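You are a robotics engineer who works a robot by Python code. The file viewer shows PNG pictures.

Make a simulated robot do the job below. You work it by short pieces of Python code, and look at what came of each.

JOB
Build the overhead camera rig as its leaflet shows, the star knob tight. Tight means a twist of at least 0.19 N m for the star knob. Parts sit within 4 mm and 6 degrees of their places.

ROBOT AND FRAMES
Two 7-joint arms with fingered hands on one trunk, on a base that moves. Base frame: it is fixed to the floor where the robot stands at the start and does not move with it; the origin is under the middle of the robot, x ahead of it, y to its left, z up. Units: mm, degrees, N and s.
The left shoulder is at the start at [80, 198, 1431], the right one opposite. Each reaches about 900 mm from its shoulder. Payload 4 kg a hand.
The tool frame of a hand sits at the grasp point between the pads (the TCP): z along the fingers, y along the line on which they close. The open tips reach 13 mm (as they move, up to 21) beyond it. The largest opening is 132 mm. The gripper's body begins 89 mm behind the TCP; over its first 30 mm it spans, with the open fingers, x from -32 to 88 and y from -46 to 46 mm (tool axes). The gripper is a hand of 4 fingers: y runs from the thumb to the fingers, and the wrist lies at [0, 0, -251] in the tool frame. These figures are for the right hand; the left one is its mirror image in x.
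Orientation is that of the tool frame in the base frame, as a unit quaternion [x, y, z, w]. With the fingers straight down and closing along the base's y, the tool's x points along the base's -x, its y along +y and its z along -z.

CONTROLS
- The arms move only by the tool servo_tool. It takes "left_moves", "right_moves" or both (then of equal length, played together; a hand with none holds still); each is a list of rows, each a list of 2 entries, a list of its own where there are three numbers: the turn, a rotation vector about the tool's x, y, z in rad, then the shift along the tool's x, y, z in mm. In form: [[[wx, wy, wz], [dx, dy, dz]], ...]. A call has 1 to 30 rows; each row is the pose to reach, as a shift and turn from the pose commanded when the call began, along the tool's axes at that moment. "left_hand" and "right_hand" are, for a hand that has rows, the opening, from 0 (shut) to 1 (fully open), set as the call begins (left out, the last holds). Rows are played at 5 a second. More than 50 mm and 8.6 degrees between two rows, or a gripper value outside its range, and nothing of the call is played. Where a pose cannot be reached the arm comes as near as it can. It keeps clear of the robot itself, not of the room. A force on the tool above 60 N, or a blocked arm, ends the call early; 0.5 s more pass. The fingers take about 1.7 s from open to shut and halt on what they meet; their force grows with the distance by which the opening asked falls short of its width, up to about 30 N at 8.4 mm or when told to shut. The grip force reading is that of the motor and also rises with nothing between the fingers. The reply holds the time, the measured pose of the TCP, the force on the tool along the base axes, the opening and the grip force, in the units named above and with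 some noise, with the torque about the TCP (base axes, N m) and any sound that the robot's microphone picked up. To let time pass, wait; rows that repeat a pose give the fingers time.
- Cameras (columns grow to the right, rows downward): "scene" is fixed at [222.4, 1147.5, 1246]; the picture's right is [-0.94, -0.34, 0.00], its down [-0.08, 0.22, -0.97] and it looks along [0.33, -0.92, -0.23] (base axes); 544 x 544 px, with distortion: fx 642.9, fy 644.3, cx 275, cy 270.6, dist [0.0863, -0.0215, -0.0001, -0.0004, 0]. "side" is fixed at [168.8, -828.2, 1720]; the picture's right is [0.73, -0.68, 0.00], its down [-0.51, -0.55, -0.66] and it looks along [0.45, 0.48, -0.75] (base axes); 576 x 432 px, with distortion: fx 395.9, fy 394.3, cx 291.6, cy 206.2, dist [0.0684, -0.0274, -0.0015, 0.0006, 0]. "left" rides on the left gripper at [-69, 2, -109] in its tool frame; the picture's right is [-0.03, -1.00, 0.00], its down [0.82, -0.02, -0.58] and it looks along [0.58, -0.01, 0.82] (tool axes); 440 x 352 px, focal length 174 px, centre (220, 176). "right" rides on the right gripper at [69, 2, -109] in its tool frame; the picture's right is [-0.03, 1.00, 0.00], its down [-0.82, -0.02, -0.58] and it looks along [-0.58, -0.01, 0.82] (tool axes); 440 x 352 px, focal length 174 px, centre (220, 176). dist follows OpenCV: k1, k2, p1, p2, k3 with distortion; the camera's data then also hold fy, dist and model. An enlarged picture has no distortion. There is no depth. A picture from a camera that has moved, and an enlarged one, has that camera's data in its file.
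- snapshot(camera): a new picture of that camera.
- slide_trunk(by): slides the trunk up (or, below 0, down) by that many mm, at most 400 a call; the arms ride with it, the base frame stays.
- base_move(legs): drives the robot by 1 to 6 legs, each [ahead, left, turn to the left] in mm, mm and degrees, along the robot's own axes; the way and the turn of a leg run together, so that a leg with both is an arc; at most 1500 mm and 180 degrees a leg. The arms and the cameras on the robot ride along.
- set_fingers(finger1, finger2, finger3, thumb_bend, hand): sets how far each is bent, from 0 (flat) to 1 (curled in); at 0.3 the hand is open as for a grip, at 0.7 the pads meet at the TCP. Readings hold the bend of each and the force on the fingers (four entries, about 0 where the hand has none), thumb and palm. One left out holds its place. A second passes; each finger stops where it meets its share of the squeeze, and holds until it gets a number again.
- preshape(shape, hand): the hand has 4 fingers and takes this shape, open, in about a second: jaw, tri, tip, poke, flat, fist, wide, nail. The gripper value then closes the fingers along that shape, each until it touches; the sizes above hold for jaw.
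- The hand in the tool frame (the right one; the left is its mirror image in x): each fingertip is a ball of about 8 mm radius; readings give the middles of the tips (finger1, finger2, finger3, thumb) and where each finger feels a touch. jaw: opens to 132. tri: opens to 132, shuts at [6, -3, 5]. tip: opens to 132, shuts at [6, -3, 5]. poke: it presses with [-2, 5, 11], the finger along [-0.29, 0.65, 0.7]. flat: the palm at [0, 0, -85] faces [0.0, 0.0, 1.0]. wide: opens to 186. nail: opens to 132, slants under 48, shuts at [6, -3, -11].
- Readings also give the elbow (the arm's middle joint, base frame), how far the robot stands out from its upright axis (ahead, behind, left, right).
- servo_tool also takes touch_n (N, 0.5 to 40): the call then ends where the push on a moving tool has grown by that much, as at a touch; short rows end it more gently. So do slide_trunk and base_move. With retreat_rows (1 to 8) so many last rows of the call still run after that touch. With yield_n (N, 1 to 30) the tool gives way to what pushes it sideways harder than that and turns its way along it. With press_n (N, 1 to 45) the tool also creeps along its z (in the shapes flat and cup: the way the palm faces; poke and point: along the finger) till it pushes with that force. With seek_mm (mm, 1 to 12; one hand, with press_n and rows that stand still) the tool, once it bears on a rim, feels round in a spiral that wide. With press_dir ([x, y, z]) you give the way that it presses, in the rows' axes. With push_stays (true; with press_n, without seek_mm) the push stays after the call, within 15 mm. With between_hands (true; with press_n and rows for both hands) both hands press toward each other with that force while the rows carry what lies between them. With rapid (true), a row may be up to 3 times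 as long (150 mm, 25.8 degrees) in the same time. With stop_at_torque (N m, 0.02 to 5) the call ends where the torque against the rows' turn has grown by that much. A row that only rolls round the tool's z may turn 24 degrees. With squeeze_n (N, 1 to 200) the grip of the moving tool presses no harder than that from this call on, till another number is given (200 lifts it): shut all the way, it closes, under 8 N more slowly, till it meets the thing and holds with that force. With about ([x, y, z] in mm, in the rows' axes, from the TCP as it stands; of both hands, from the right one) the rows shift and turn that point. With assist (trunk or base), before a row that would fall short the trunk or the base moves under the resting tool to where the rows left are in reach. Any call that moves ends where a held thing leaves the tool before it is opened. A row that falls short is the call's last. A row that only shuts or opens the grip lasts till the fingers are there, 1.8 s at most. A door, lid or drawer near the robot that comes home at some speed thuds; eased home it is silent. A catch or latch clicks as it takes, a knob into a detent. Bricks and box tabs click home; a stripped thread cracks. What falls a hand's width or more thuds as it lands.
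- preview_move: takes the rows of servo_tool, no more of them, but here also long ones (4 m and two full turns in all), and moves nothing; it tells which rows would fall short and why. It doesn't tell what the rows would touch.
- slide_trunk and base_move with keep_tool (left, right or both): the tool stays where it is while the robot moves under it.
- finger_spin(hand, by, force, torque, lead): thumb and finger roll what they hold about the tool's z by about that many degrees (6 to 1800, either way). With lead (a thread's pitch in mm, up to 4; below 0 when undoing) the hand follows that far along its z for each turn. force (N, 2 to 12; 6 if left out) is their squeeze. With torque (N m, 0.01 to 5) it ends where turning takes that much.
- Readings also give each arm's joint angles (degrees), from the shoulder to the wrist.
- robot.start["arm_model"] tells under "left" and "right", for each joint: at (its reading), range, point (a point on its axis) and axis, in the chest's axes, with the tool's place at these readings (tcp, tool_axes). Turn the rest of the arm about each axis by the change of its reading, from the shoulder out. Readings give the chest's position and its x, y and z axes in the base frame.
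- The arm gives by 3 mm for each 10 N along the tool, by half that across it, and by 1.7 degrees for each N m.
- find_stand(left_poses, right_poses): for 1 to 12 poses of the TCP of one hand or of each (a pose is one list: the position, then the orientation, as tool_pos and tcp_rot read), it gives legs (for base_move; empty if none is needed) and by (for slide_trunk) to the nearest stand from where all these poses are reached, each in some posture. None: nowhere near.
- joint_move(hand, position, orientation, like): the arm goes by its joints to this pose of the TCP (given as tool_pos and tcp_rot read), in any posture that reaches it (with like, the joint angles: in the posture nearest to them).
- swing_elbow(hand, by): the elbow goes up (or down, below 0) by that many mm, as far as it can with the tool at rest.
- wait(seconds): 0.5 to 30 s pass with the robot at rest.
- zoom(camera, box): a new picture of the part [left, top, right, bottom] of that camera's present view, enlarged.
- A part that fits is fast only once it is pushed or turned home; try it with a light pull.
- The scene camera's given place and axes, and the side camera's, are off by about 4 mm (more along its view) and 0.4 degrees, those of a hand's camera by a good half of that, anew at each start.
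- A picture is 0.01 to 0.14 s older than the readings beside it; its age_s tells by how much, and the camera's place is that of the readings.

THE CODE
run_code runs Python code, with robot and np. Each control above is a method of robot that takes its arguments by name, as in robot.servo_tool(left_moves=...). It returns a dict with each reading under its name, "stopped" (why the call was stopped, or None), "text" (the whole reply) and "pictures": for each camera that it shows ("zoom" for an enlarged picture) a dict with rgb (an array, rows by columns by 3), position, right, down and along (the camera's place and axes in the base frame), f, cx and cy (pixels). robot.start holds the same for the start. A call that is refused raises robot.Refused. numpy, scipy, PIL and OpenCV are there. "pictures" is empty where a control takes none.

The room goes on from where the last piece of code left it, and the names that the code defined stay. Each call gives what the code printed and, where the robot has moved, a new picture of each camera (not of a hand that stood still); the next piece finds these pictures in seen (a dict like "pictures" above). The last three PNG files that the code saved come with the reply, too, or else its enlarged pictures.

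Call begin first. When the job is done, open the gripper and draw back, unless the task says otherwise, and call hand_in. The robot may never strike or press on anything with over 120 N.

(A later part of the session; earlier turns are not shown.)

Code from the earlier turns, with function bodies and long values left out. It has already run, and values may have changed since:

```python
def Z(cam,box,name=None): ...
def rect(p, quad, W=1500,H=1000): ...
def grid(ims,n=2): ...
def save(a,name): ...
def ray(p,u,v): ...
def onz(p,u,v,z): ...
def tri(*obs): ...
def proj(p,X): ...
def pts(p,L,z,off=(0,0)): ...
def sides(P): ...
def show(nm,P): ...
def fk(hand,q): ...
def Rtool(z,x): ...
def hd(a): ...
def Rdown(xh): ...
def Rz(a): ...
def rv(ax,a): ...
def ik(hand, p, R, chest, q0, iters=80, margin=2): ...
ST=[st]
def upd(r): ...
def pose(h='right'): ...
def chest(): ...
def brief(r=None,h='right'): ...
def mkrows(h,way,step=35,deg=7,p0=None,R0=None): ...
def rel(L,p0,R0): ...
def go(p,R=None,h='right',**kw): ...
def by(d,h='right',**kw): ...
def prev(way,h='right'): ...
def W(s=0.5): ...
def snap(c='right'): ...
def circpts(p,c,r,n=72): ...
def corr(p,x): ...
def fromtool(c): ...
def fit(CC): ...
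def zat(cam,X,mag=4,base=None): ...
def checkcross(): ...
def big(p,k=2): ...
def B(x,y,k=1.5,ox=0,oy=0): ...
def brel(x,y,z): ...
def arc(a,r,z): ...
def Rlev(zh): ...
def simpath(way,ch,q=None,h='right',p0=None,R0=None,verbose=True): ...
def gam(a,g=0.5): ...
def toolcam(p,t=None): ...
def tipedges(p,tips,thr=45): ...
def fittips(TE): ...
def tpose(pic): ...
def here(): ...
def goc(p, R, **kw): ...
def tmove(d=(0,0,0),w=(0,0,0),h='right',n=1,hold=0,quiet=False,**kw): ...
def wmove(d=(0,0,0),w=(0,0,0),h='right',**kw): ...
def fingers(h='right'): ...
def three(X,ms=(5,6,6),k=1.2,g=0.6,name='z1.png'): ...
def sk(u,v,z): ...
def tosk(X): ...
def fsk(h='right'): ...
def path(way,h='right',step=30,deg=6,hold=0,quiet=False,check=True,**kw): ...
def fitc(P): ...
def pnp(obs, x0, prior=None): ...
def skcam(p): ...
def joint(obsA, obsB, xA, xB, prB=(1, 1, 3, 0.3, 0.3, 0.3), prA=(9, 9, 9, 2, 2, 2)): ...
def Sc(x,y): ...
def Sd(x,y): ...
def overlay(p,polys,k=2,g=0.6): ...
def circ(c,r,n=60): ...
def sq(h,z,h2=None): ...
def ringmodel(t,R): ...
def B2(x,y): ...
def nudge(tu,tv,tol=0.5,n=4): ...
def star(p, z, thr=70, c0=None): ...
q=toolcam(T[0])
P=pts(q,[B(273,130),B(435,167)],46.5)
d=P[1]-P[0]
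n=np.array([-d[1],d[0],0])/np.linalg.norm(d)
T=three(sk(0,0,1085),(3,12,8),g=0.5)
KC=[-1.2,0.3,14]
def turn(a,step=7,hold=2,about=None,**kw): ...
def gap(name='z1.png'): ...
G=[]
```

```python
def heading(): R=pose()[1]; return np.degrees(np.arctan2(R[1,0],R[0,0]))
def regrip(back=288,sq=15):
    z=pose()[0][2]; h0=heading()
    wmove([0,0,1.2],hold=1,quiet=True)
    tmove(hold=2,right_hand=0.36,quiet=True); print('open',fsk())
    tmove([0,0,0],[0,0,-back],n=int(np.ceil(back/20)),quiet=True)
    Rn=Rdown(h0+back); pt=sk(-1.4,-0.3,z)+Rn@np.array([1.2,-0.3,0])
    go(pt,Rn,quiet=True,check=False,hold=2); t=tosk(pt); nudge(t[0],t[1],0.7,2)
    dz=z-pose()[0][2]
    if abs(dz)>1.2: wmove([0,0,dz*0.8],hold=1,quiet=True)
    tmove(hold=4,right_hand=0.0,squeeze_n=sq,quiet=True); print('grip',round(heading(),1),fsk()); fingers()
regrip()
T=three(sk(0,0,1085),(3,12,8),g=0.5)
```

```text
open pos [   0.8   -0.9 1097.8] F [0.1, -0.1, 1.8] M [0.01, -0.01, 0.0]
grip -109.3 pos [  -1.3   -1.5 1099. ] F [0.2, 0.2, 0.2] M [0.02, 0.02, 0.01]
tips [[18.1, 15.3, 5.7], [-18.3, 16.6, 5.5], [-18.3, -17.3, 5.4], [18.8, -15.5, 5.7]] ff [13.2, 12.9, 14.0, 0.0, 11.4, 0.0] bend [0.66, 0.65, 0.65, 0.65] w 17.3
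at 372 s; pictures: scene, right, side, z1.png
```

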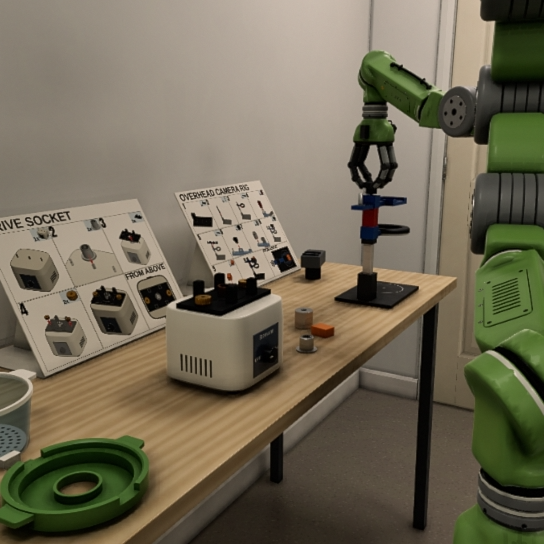

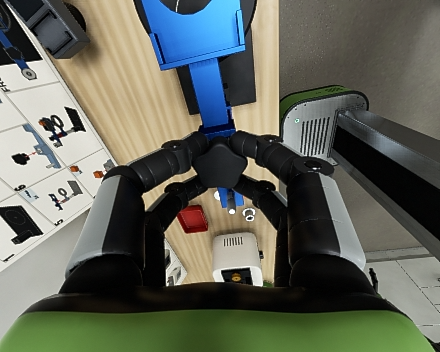

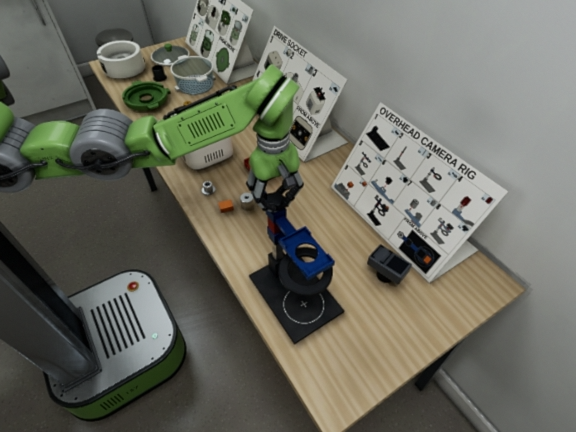

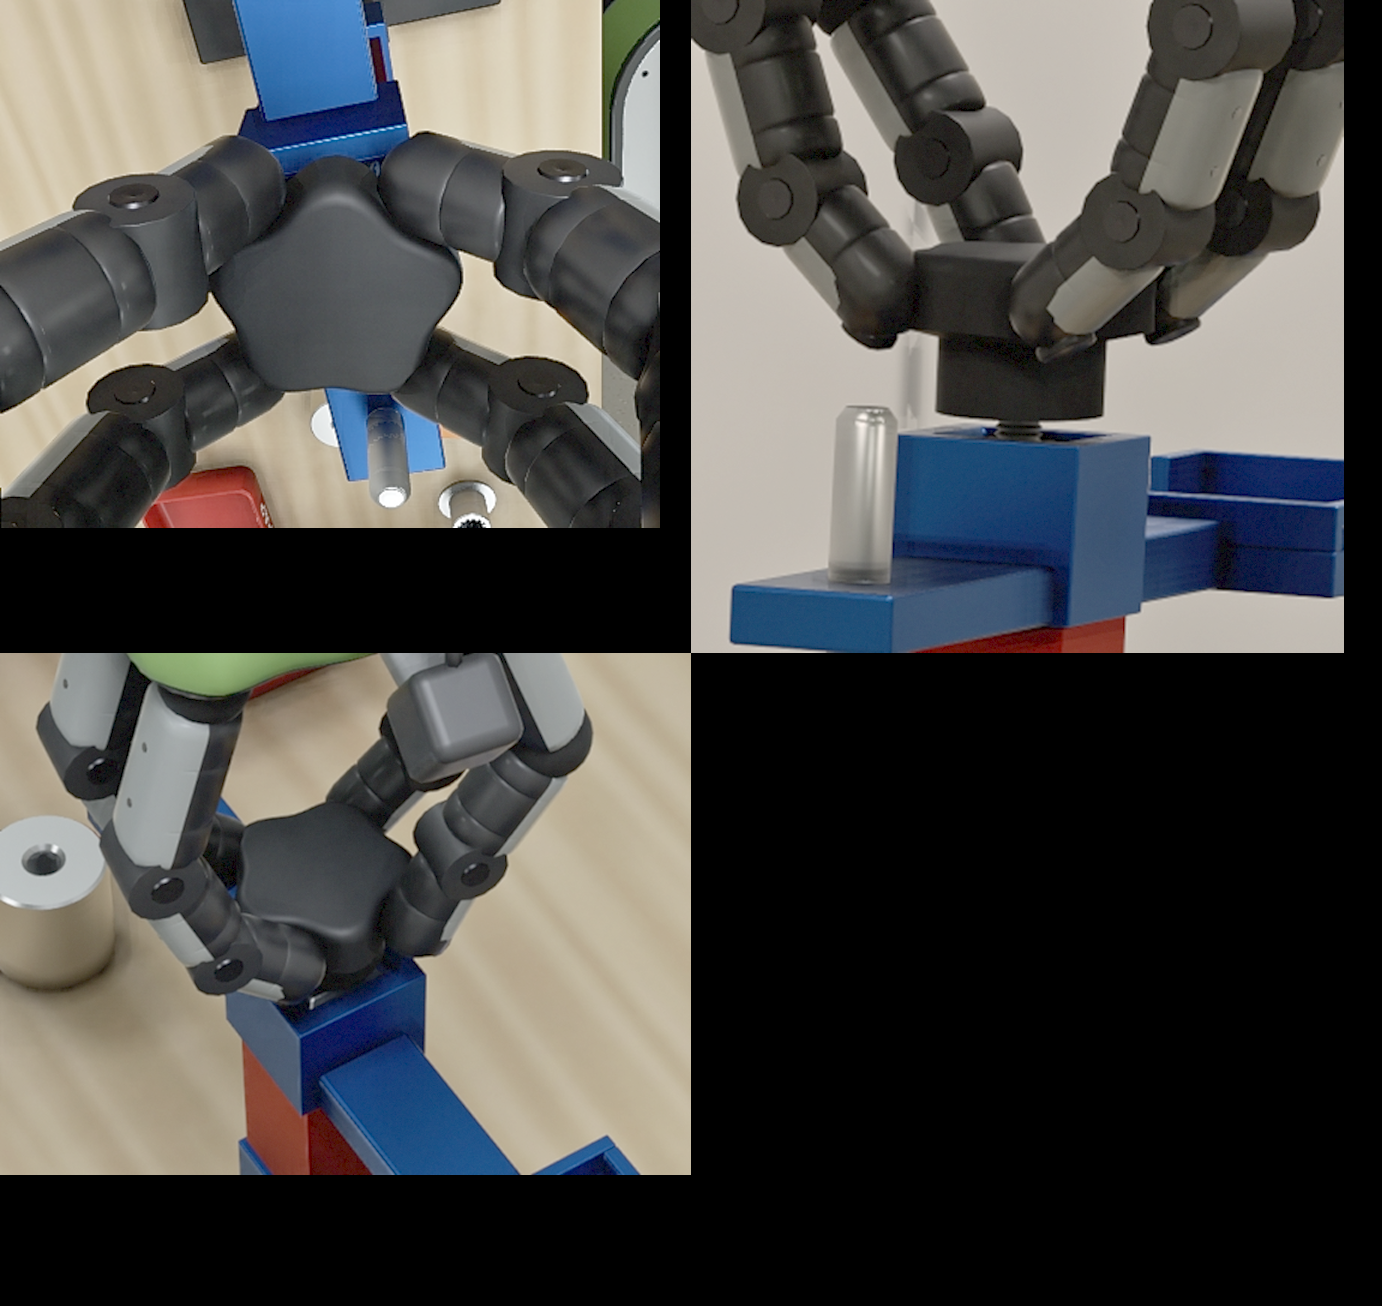

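```python
KC=[-0.8,0.3,14]
G=[]; done=False
for s_ in range(2):
    for i in range(2):
        r=turn(144,step=6,press_n=3,stop_at_torque=0.14); G.append(gap())
        if r['stopped']: done=True; break
    if done or s_==1: break
    regrip()
fingers()
save(gam(grid([g['rgb'] for g in G]),0.5),'z1.png')
```

```text
head 106.6 J7 -9.7 pos [  -4.5    0.6 1097.7] F [0.3, -0.0, 3.1] M [0.06, 0.04, 0.05] ["right joints allow a turn about the tool's z of: [180.0, -190.0]"]
head -37.0 J7 134.7 pos [   0.8   -0.3 1097.2] F [0.1, 0.0, 3.1] M [0.04, -0.02, 0.04] ["right joints allow a turn about the tool's z of: [30.0, -330.0]"]
open pos [  -2.2   -1.8 1098.4] F [0.3, -0.1, 0.3] M [0.05, -0.0, 0.01]
 nudge pos [  -1.2   -0.3 1095.7] F [0.2, 0.2, -0.0] M [-0.0, 0.02, 0.03]
 nudge pos [  -1.4   -2.9 1097.7] F [-0.2, -0.1, -0.3] M [0.0, 0.0, 0.0]
grip -109.1 pos [  -1.4   -2.7 1097.2] F [0.1, 0.3, 0.2] M [0.01, -0.04, 0.01]
tips [[18.2, 14.8, 4.2], [-17.3, 18.8, 3.7], [-18.1, -18.2, 4.2], [18.8, -14.6, 3.4]] ff [9.6, 8.1, 10.3, 0.0, 6.1, 0.0] bend [0.66, 0.64, 0.64, 0.65] w 19.0
head 106.8 J7 -10.4 pos [  -2.3    0.2 1096. ] F [0.3, 3.1, 2.4] M [0.02, -0.03, 0.05] ["right joints allow a turn about the tool's z of: [180.0, -190.0]"]
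head -37.0 J7 133.9 pos [  -1.1   -1.8 1096. ] F [0.3, -0.5, 3.2] M [0.08, 0.01, 0.05] ["right joints allow a turn about the tool's z of: [30.0, -330.0]"]
tips [[17.4, 13.0, 3.9], [-18.6, 17.2, 4.7], [-18.1, -18.2, 4.2], [19.1, -11.5, 3.3]] ff [17.2, 14.7, 19.2, 0.0, 11.5, 0.0] bend [0.67, 0.65, 0.64, 0.65] w 18.3
at 405 s; pictures: scene, right, side, z1.png
```

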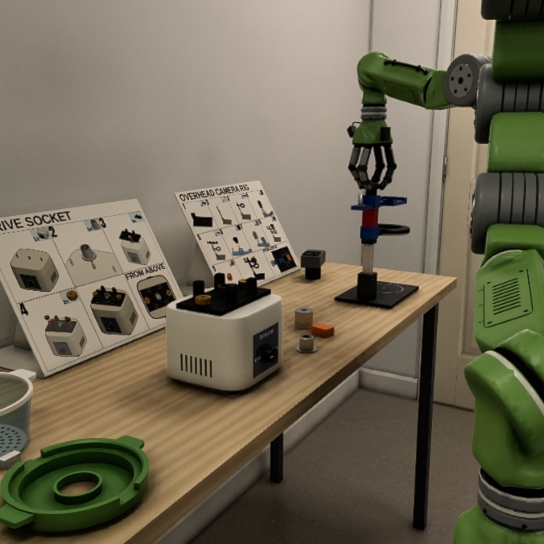

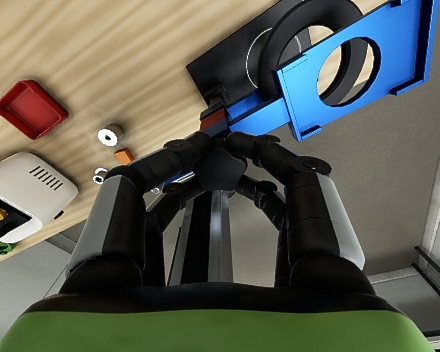

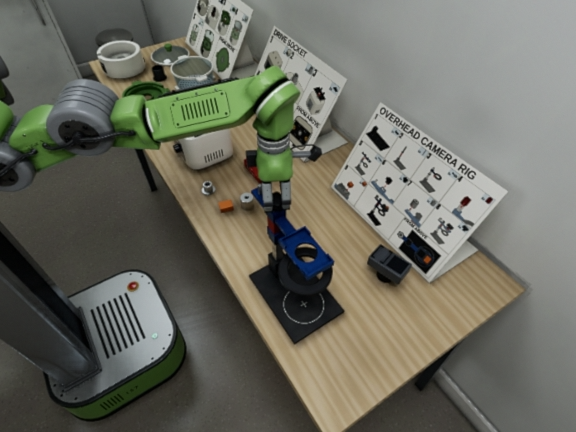

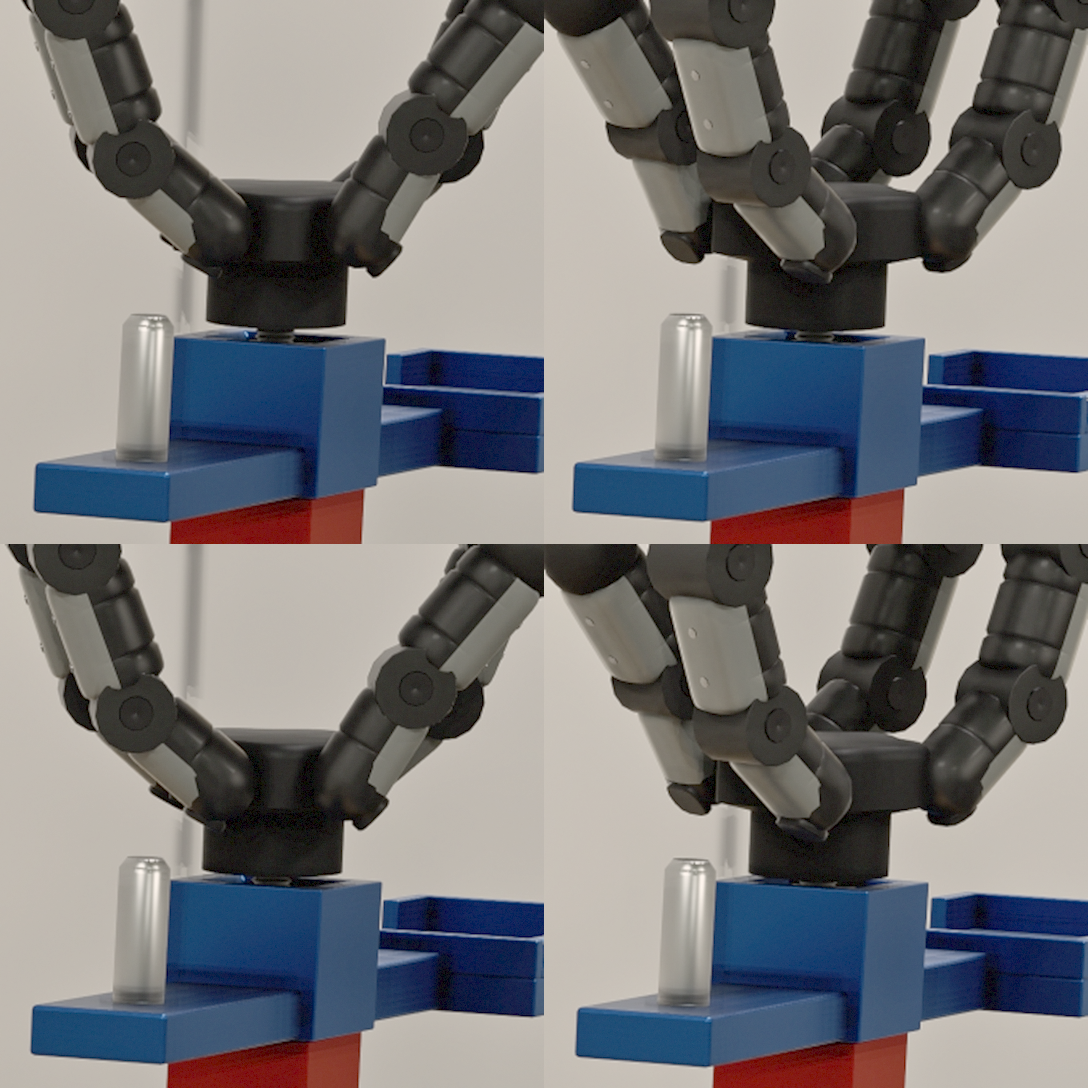

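```python
def regrip(back=288,sq=15,z=None):
    z=pose()[0][2] if z is None else z; h0=heading()
    wmove([0,0,1.2],hold=1,quiet=True)
    tmove(hold=2,right_hand=0.36,quiet=True); print('open',fsk())
    tmove([0,0,0],[0,0,-back],n=int(np.ceil(back/20)),hold=1,quiet=True)
    Rn=Rdown(h0+back); pt=sk(-1.4,-0.3,z)+Rn@np.array([1.0,-0.3,0])
    for i in range(4):
        e=pt-pose()[0]
        if i and np.abs(e).max()<0.9: break
        go(pose()[0]+0.7*e,Rn,quiet=True,check=False,hold=2)
    tmove(hold=4,right_hand=0.0,squeeze_n=sq,quiet=True); print('grip',round(heading(),1),fsk()); fingers()
regrip(288,20,1097.3)
G=[]
for i in range(3):
    r=turn(96,step=4,press_n=3,stop_at_torque=0.12); G.append(gap())
    if r['stopped']: break
fingers()
save(gam(grid([g['rgb'] for g in G]),0.5),'z1.png')
```

```text
open pos [  -1.1   -1.8 1096.4] F [0.3, -0.1, -0.0] M [0.04, -0.02, -0.03]
grip -109.0 pos [  -1.5   -1.1 1095.7] F [0.0, 0.1, 0.2] M [0.0, 0.03, 0.03]
tips [[17.9, 16.3, 5.2], [-18.4, 15.1, 4.1], [-18.7, -15.7, 3.5], [18.1, -16.3, 3.4]] ff [14.8, 12.6, 12.5, 0.1, 12.1, 0.0] bend [0.65, 0.66, 0.66, 0.64] w 19.3
head 154.9 J7 -54.2 pos [  -2.9   -0.3 1095.7] F [0.8, -0.9, 3.1] M [-0.01, -0.0, 0.05] ["right joints allow a turn about the tool's z of: [230.0, -140.0]"]
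head 58.9 J7 38.2 pos [  -2.6    0.3 1095.6] F [0.6, -1.4, 2.8] M [-0.04, -0.06, 0.04] ["right joints allow a turn about the tool's z of: [130.0, -230.0]"]
head -37.1 J7 133.4 pos [  -2.4   -0.3 1095.2] F [0.2, -0.9, 2.9] M [-0.04, 0.03, -0.04] ["right joints allow a turn about the tool's z of: [30.0, -330.0]"]
tips [[17.9, 16.0, 2.8], [-18.4, 15.1, 4.1], [-18.1, -15.2, 4.1], [19.5, -15.0, 4.2]] ff [21.5, 19.9, 19.3, 0.0, 21.7, 0.0] bend [0.66, 0.66, 0.66, 0.64] w 19.8
at 432 s; pictures: scene, side, z1.png
```

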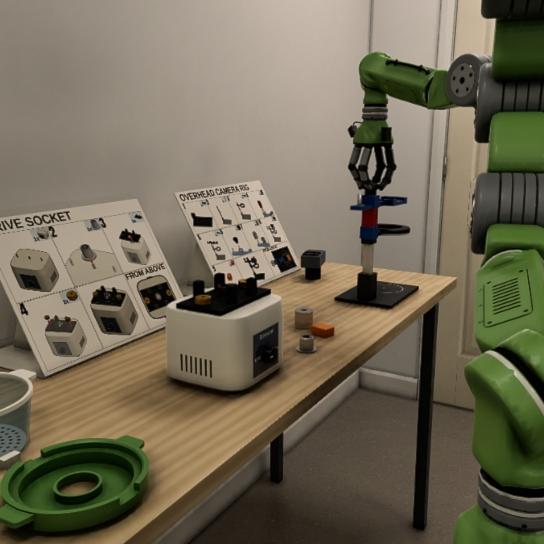

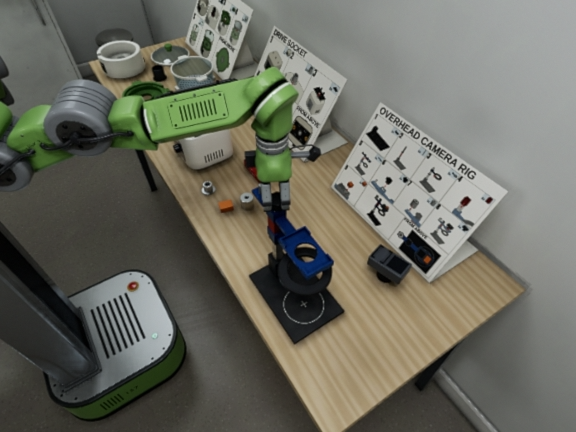

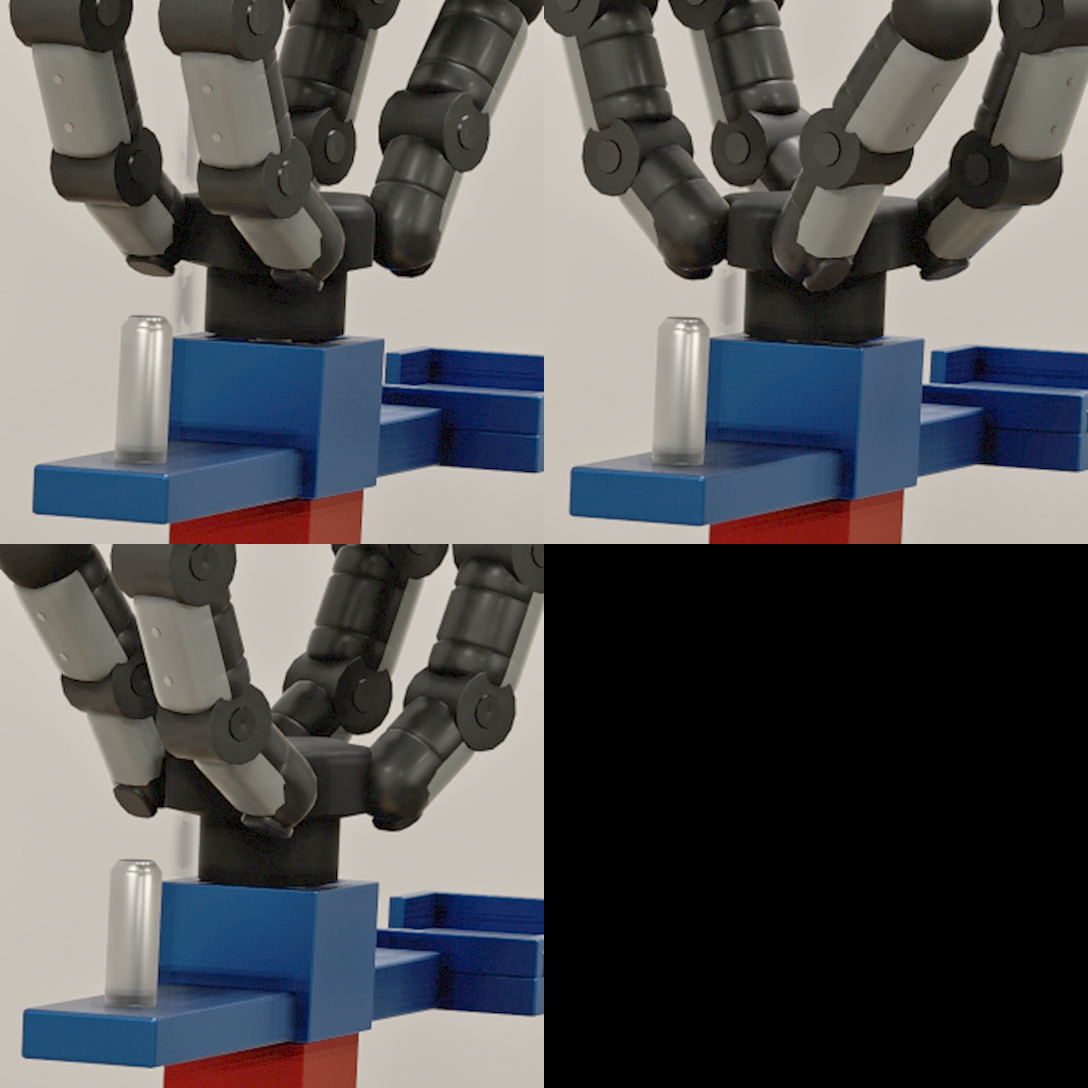

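```python
regrip(288,22,1096)
G=[]
for i in range(4):
    r=turn(70,step=2.5,press_n=4,stop_at_torque=0.12); G.append(gap())
    if r['stopped']: break
fingers()
def mz(n=5):
    v=[]
    for i in range(n): W(0.5); v.append(ST[0]['right_moment'][2])
    print('Mz',v,'mean %.3f'%np.mean(v)); return np.mean(v)
mz()
save(gam(grid([g['rgb'] for g in G]),0.5),'z1.png')
```

```text
open pos [  -1.5    0.6 1094.4] F [0.1, 0.2, 0.3] M [0.01, -0.01, 0.02]
grip -109.4 pos [  -1.9   -1.5 1095.1] F [-0.2, 0.1, 0.1] M [0.05, -0.01, 0.07]
tips [[17.7, 15.3, 3.5], [-18.4, 14.6, 4.4], [-17.4, -16.2, 3.7], [19.8, -16.5, 3.5]] ff [19.5, 17.6, 18.0, 0.1, 14.4, 0.1] bend [0.66, 0.67, 0.66, 0.64] w 21.4
head -179.2 J7 -77.3 pos [  -1.8    0.6 1094.5] F [0.3, -0.0, 4.3] M [-0.0, -0.03, 0.05] ["right joints allow a turn about the tool's z of: [250.0, -110.0]"]
head 110.6 J7 -13.5 pos [  -1.6   -0.2 1094.5] F [0.7, -0.7, 4.2] M [0.01, -0.01, 0.06] ["right joints allow a turn about the tool's z of: [180.0, -180.0]"]
head 40.8 J7 55.0 pos [  -0.5    0.6 1094.4] F [0.2, -0.2, 4.2] M [0.03, -0.01, 0.05] ["right joints allow a turn about the tool's z of: [110.0, -250.0]"]
head 0.7 J7 95.1 pos [  -0.6    0.2 1094.2] F [0.1, 1.2, 2.9] M [0.03, -0.04, 0.05] ["right joints allow a turn about the tool's z of: [70.0, -290.0]", 'stopped in row 17 (right hand): the torque grew by the amount asked; the commanded pose is now the measured one']
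tips [[17.7, 15.3, 3.5], [-18.4, 14.6, 4.4], [-18.1, -14.8, 4.3], [19.0, -14.9, 2.7]] ff [23.7, 21.4, 25.1, 0.0, 21.9, 0.0] bend [0.66, 0.67, 0.66, 0.64] w 21.2
Mz [0.01, 0.04, 0.08, 0.07, 0.06] mean 0.052
at 468 s; pictures: scene, right, side, z1.png
```

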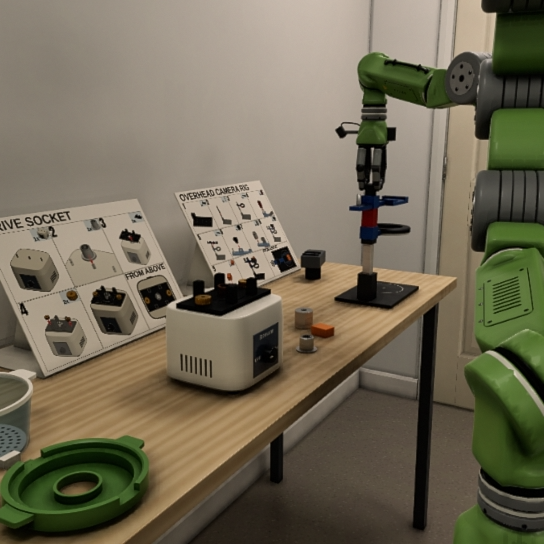

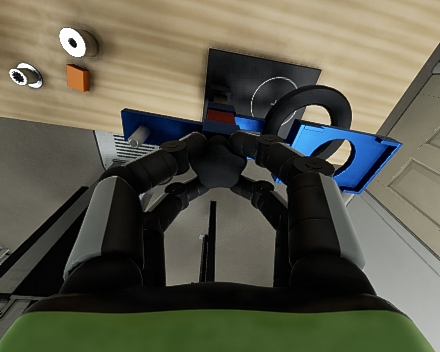

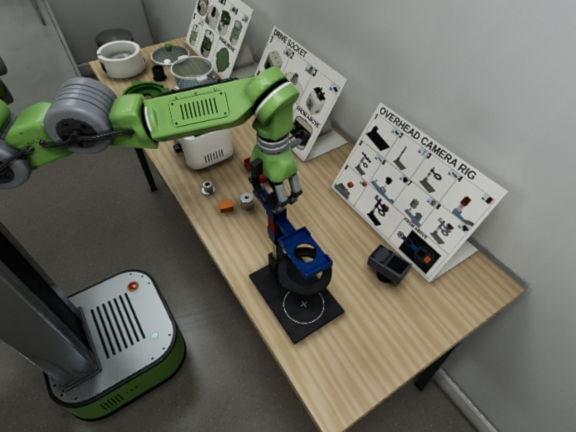

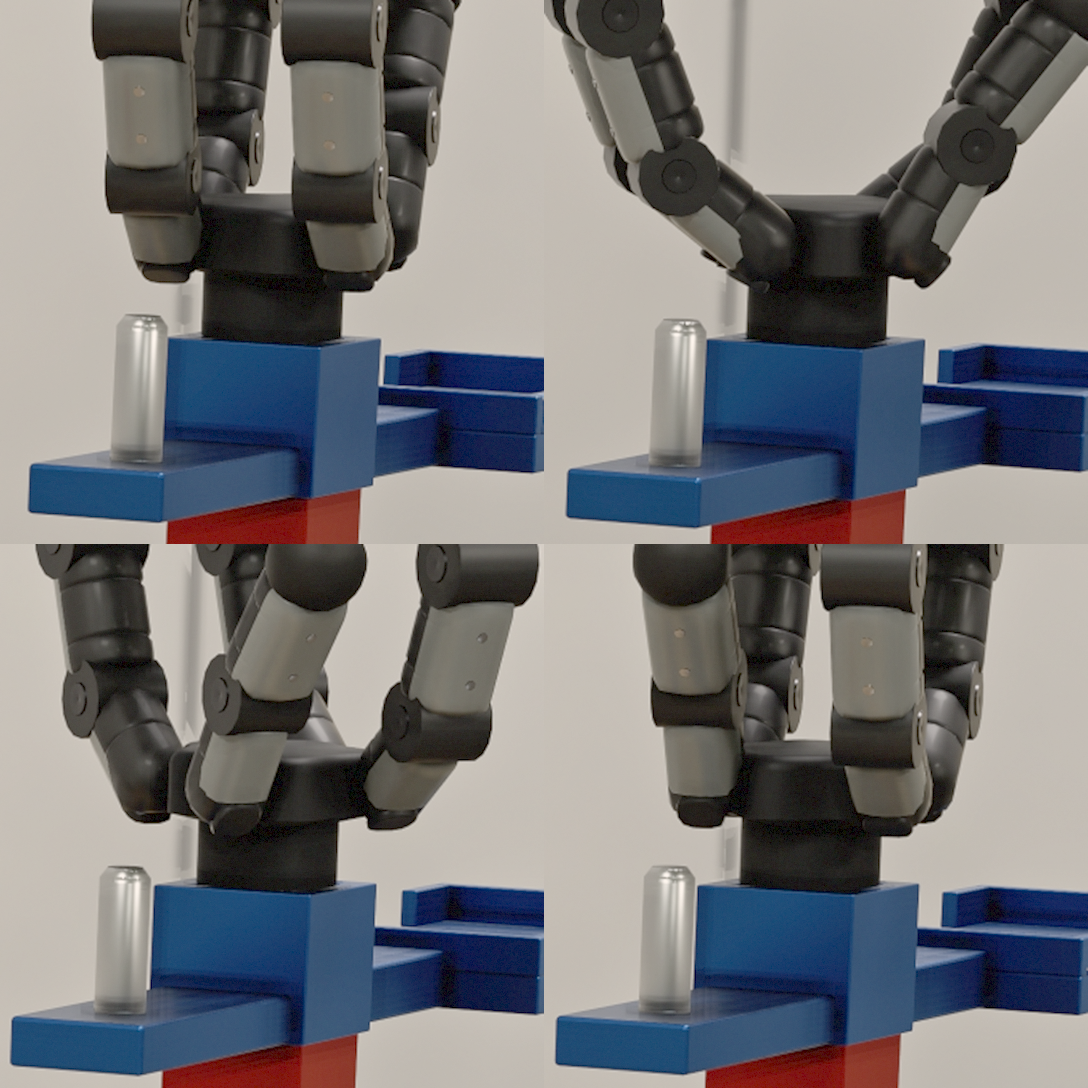

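```python
b0=zat('side',sk(0,-110,810),4)
for i in range(6):
    r=turn(4,step=1,hold=1,press_n=6,stop_at_torque=0.3); m=mz(4)
    if m>0.24 or r['stopped']: break
fingers()
b1=zat('side',sk(0,-110,810),4)
save(gam(grid([b0['rgb'],b1['rgb'],gap()['rgb'],zat('right',sk(0,0,1090),3)['rgb']]),0.5),'z1.png')
```

```text
head -3.0 J7 98.4 pos [  -1.     1.3 1093.7] F [-0.1, 0.8, 5.5] M [0.03, -0.01, 0.24] ["right joints allow a turn about the tool's z of: [70.0, -300.0]"]
Mz [0.25, 0.21, 0.19, 0.23] mean 0.220
head -7.0 J7 102.4 pos [  -1.     1.3 1093.7] F [-0.3, -0.4, 5.0] M [-0.01, -0.01, 0.28] ["right joints allow a turn about the tool's z of: [60.0, -300.0]"]
Mz [0.3, 0.25, 0.26, 0.26] mean 0.268
tips [[17.7, 15.3, 3.5], [-18.4, 14.6, 4.4], [-18.1, -14.8, 4.3], [18.6, -15.4, 2.5]] ff [26.1, 21.7, 27.5, 0.0, 22.0, 0.0] bend [0.67, 0.67, 0.66, 0.64] w 21.3
at 476 s; pictures: scene, right, side, z1.png
```

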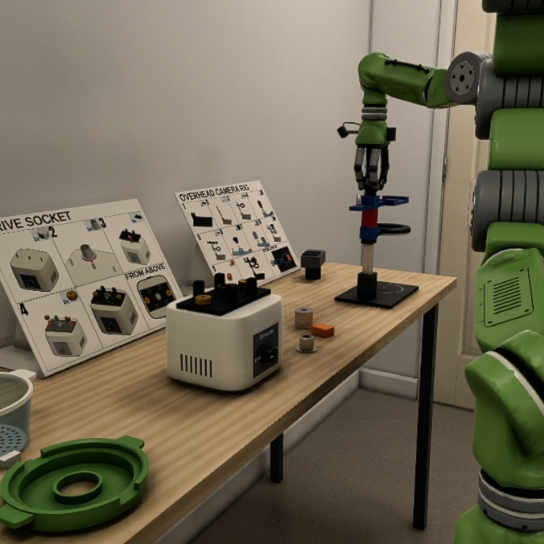

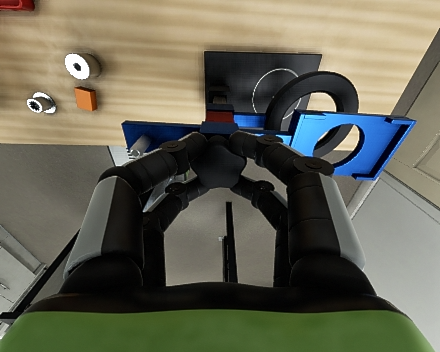

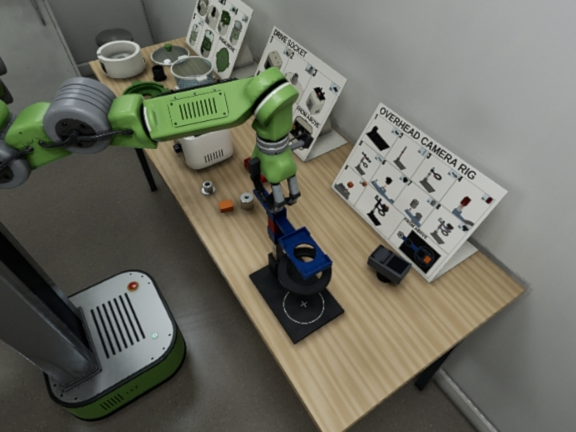

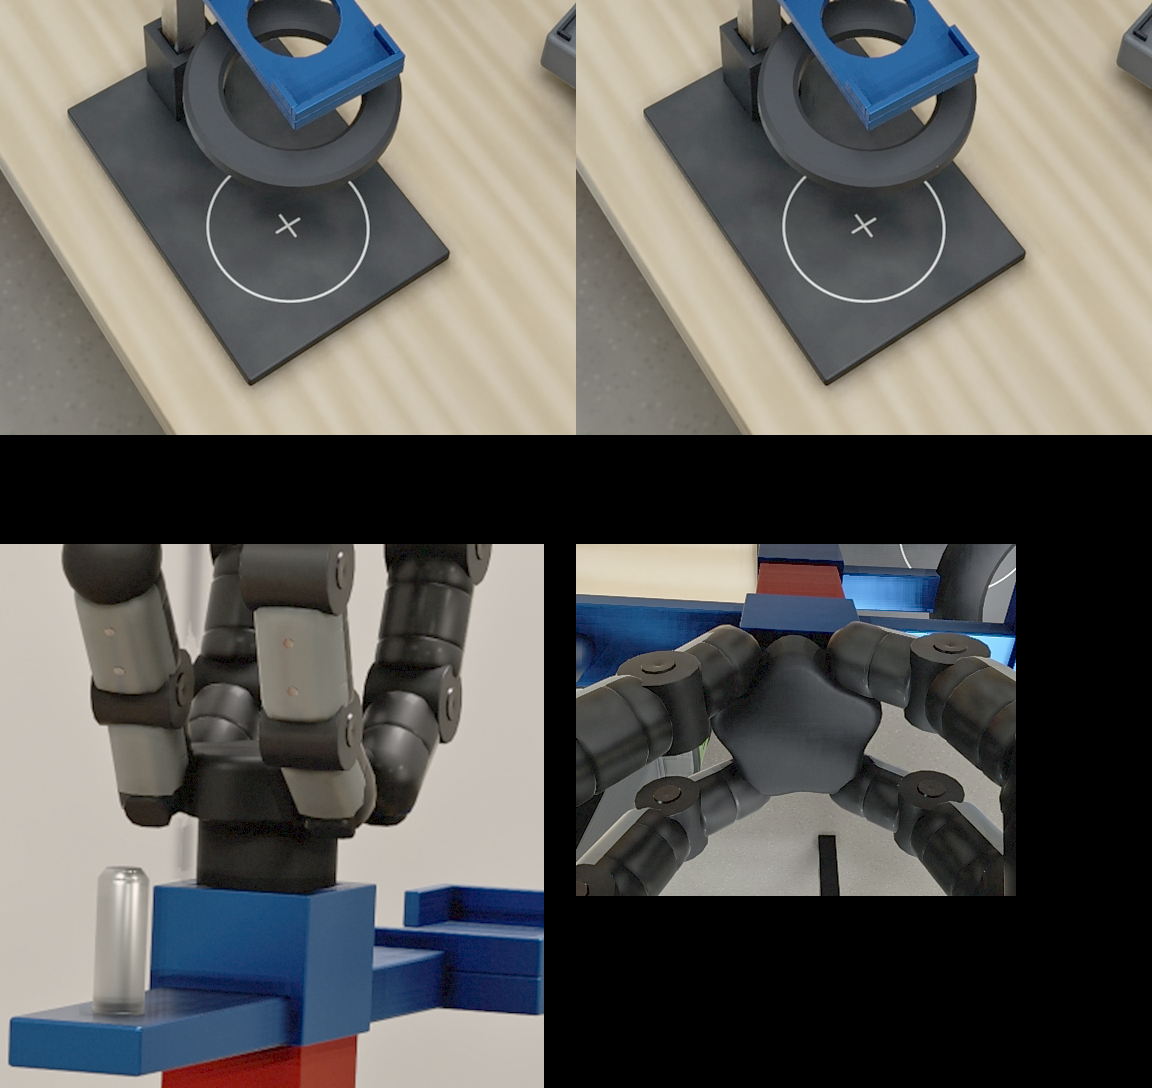

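```python
r=turn(3,step=1,hold=1,press_n=6,stop_at_torque=0.3); m=mz(6)
wmove([0,0,1.5],hold=1,quiet=True)
tmove(hold=3,right_hand=0.4,quiet=True); print('open',fsk())
wmove([0,0,35],n=5,touch_n=3,quiet=True)
tmove([0,0,0],[0,0,-180],n=10,right_hand=0.9,quiet=True)
go(sk(10,-50,1130),Rdown(170.1)); W()
A1=zat('right',sk(0,-55,1050),1.5); A2=zat('side',sk(0,-60,1000),3.5); A3=zat('scene',sk(0,-50,1020),5)
save(gam(big(A1,3),0.6),'z1.png'); save(gam(grid([big(A3,1.2),big(A2,1.2)]),0.6),'z2.png')
```

```text
head -9.9 J7 105.3 pos [  -1.     1.3 1093.6] F [0.3, 0.4, 6.7] M [0.03, 0.02, 0.28] ["right joints allow a turn about the tool's z of: [60.0, -300.0]"]
Mz [0.3, 0.3, 0.24, 0.31, 0.26, 0.26] mean 0.278
open pos [   0.2   -0.7 1092. ] F [-0.2, 0.2, 1.7] M [-0.02, -0.01, -0.01]
t 489.5 right p [ 535.6 -445.7 1127.4] x [-0.985, 0.173, 0.002] z [-0.002, 0.0, -1.0] F [0.3, -0.5, 0.1] M [-0.01, 0.01, 0.0] w 117.8 g 0.0 stop: None
   >> right joints allow a turn about the tool's z of: [240.0, -120.0]
at 490 s; pictures: scene, right, side, z1.png, z2.png
```

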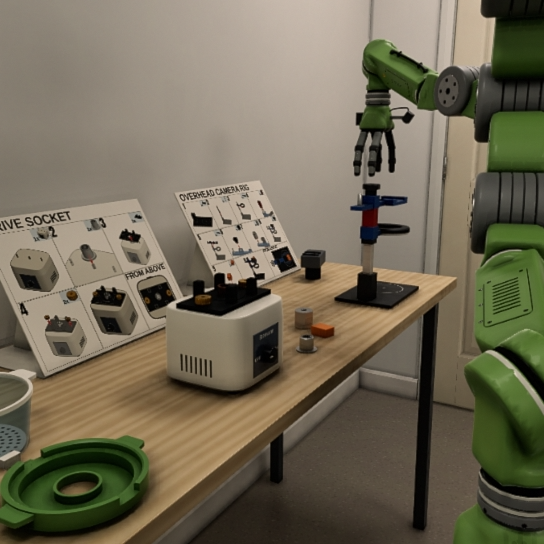

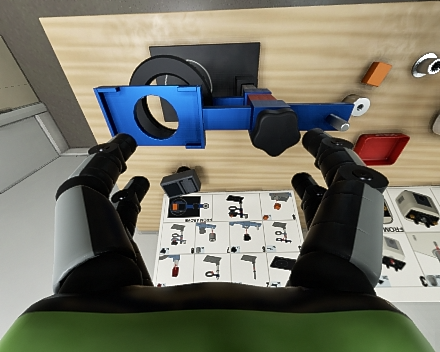

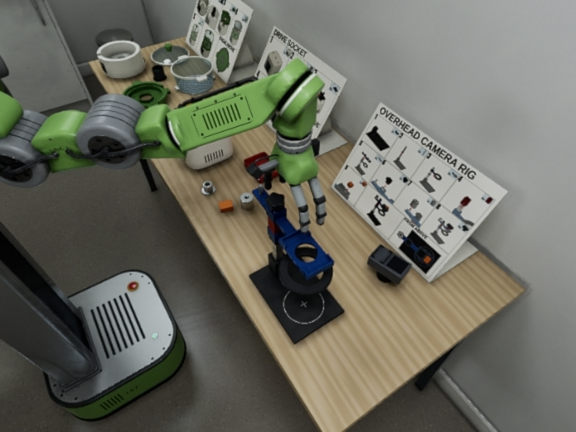

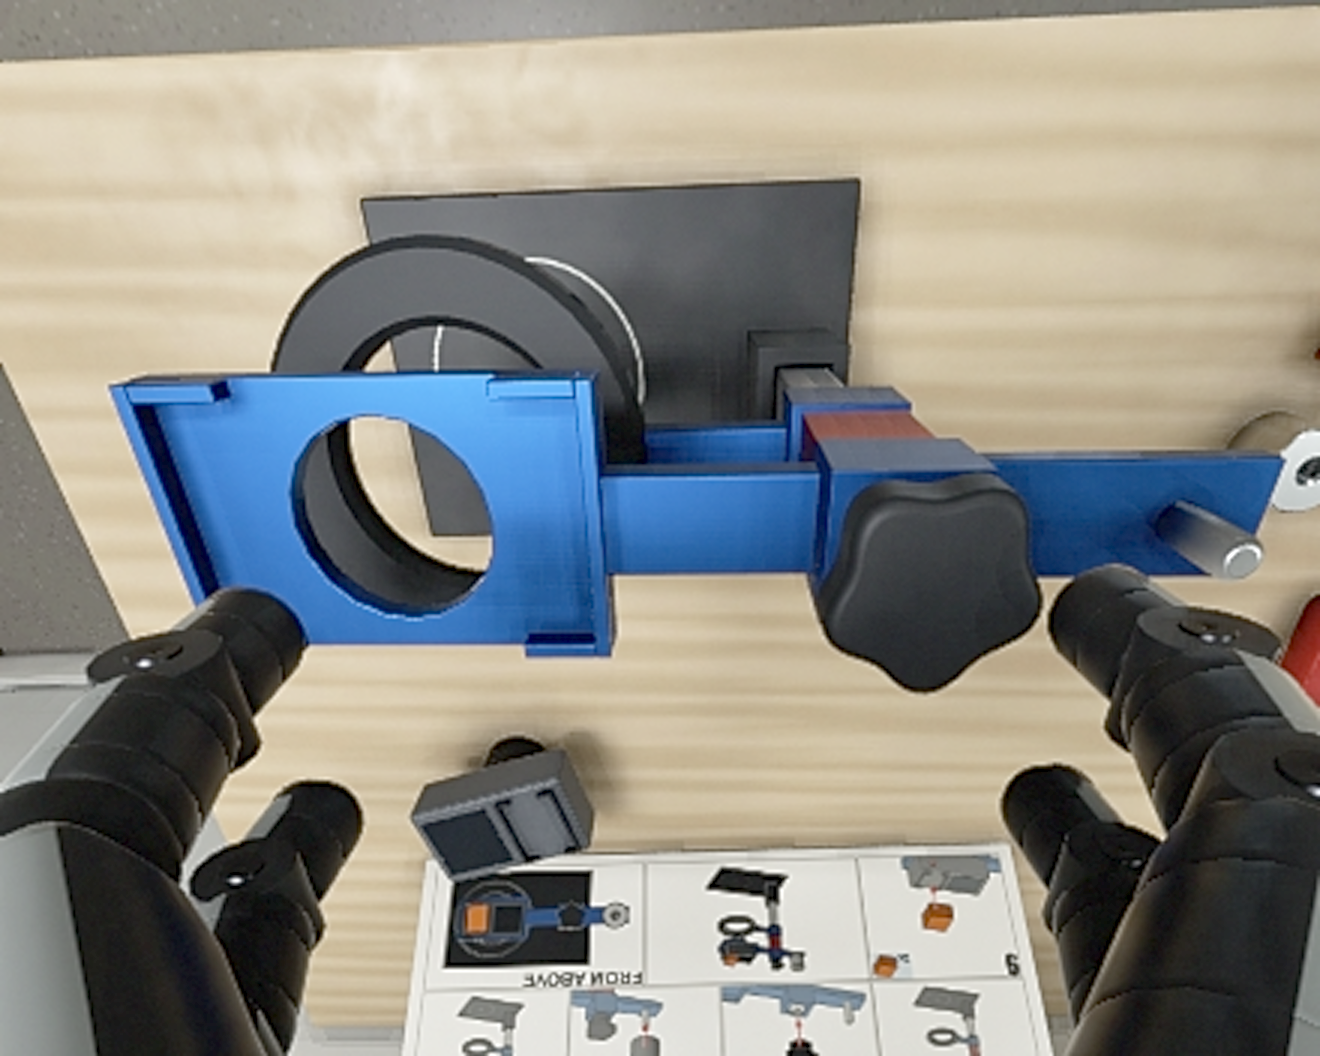

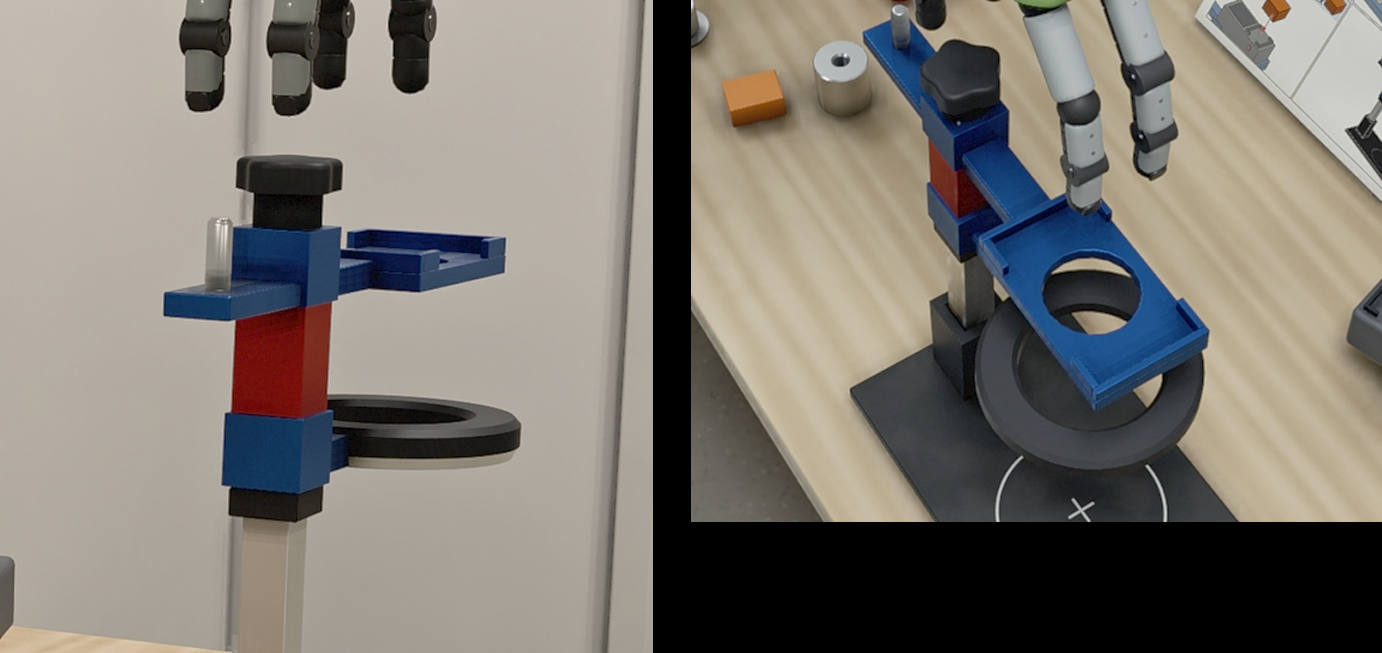

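```python
def ang(P): d=P[1]-P[0]; return np.degrees(np.arctan2(d[1],d[0]))
def B3(x,y): return B(x,y,3)
P=pts(A1,[B3(362,200),B3(859,180)],810); print('base',ang(P),[tosk(p) for p in P])
P=pts(A1,[B3(110,386),B3(592,378)],1053.5); print('cradle near edge',ang(P),[tosk(p) for p in P])
P=pts(A1,[B3(300,373),B3(1283,457)],1047); 
print('hole',tosk(np.r_[fitc(pts(A1,[B3(*x) for x in [(291,495),(494,540),(380,416),(412,618),(320,575),(450,440)]],1046.5))[0][:2],0]))
print('ring',tosk(np.r_[fitc(pts(A1,[B3(*x) for x in [(273,370),(330,270),(420,235),(520,255),(600,322),(643,420)]],972))[0][:2],0]))
print('pin',tosk(tri((A3,*B(220,219,1.2)),(A2,*B(900,9,1.2,691)),(A1,*B3(1243,559)))[0]))
print('cradle far corners',tosk(tri((A3,*B(506,237,1.2)),(A2,*B(1095,392,1.2,691)),(A1,*B3(110,386)))[0]),tosk(tri((A3,*B(359,230,1.2)),(A2,*B(1208,334,1.2,691)))[0]))
print('cradle near corners',tosk(tri((A3,*B(418,256,1.2)),(A2,*B(978,236,1.2,691)),(A1,*B3(592,378)))[0]))
P=np.array([tosk(onz(A2,*B(x,y,1.2,691),810)) for x,y in [(851,391),(1081,510)]]); print(P)
```

```text
base 80.37736077917312 [array([ -74.7, -187.3,  810. ]), array([-75.7,  29.3, 810. ])]
cradle near edge 79.38979019177896 [array([ -35.2, -169.2, 1053.5]), array([ -34. ,  -67.6, 1053.5])]
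hole [  -3.  -118.8    0. ]
ring [  -1.4 -119.2    0. ]
pin [   0.4   66.4 1079. ]
cradle far corners [ -35.3 -172.  1049.5] [  31.  -173.9 1047.9]
cradle near corners [ -33.7  -67.4 1052.3]
[[ -75.2   27.3  810. ]
 [   0.4 -120.3  810. ]]
at 490 s; pictures: none, as the robot has not moved
```

```python
Rn=Rdown(136); pt=sk(-1.2,-0.3,1095)+Rn@np.array([1.0,-0.3,0])
go(pt+[0,0,35],Rn,right_hand=0.38,quiet=True); W()
go(pt,Rn,step=8,touch_n=3,quiet=True,hold=1)
for i in range(3):
    e=pt-pose()[0]
    if np.abs(e).max()<0.9: break
    go(pose()[0]+0.7*e,Rn,quiet=True,check=False,hold=2)
print(fsk()); m0=mz(6)
tmove(hold=6,right_hand=0.0,squeeze_n=24,quiet=True); print('grip',round(heading(),1),fsk()); fingers()
k0=zat('right',sk(0,0,1090),3)
for i in range(7):
    r=turn(3,step=1,hold=1,press_n=7,stop_at_torque=0.33); m=mz(5)
    if m-m0>0.305 or r['stopped']: break
k1=zat('right',sk(0,0,1090),3)
save(gam(grid([k0['rgb'],k1['rgb'],zat('side',sk(0,-110,810),4)['rgb'],gap()['rgb']]),0.5),'z1.png')
```

```text
pos [  -2.8    0.5 1094.9] F [-0.5, 0.7, -0.2] M [-0.04, -0.01, 0.0]
Mz [0.03, 0.0, 0.04, 0.0, 0.0, 0.0] mean 0.012
grip 136.2 pos [  -1.8    0.5 1092.7] F [0.1, 0.1, 0.3] M [-0.06, -0.08, 0.1]
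tips [[17.9, 10.6, 4.0], [-18.5, 17.8, 3.7], [-17.5, -18.6, 4.0], [20.6, -10.5, 4.2]] ff [17.5, 23.0, 20.9, 0.0, 16.7, 0.0] bend [0.69, 0.65, 0.64, 0.67] w 15.3
head 133.7 J7 -28.8 pos [  -2.     2.2 1094.2] F [-0.0, 1.9, 7.7] M [-0.08, -0.14, 0.25] ["right joints allow a turn about the tool's z of: [200.0, -160.0]"]
Mz [0.27, 0.3, 0.31, 0.31, 0.27] mean 0.292
head 130.9 J7 -26.4 pos [  -2.1    2.5 1094.1] F [-0.0, 2.0, 7.1] M [-0.11, -0.15, 0.37] ["right joints allow a turn about the tool's z of: [200.0, -160.0]"]
Mz [0.3, 0.35, 0.35, 0.32, 0.37] mean 0.338
at 508 s; pictures: scene, right, side, z1.png
```

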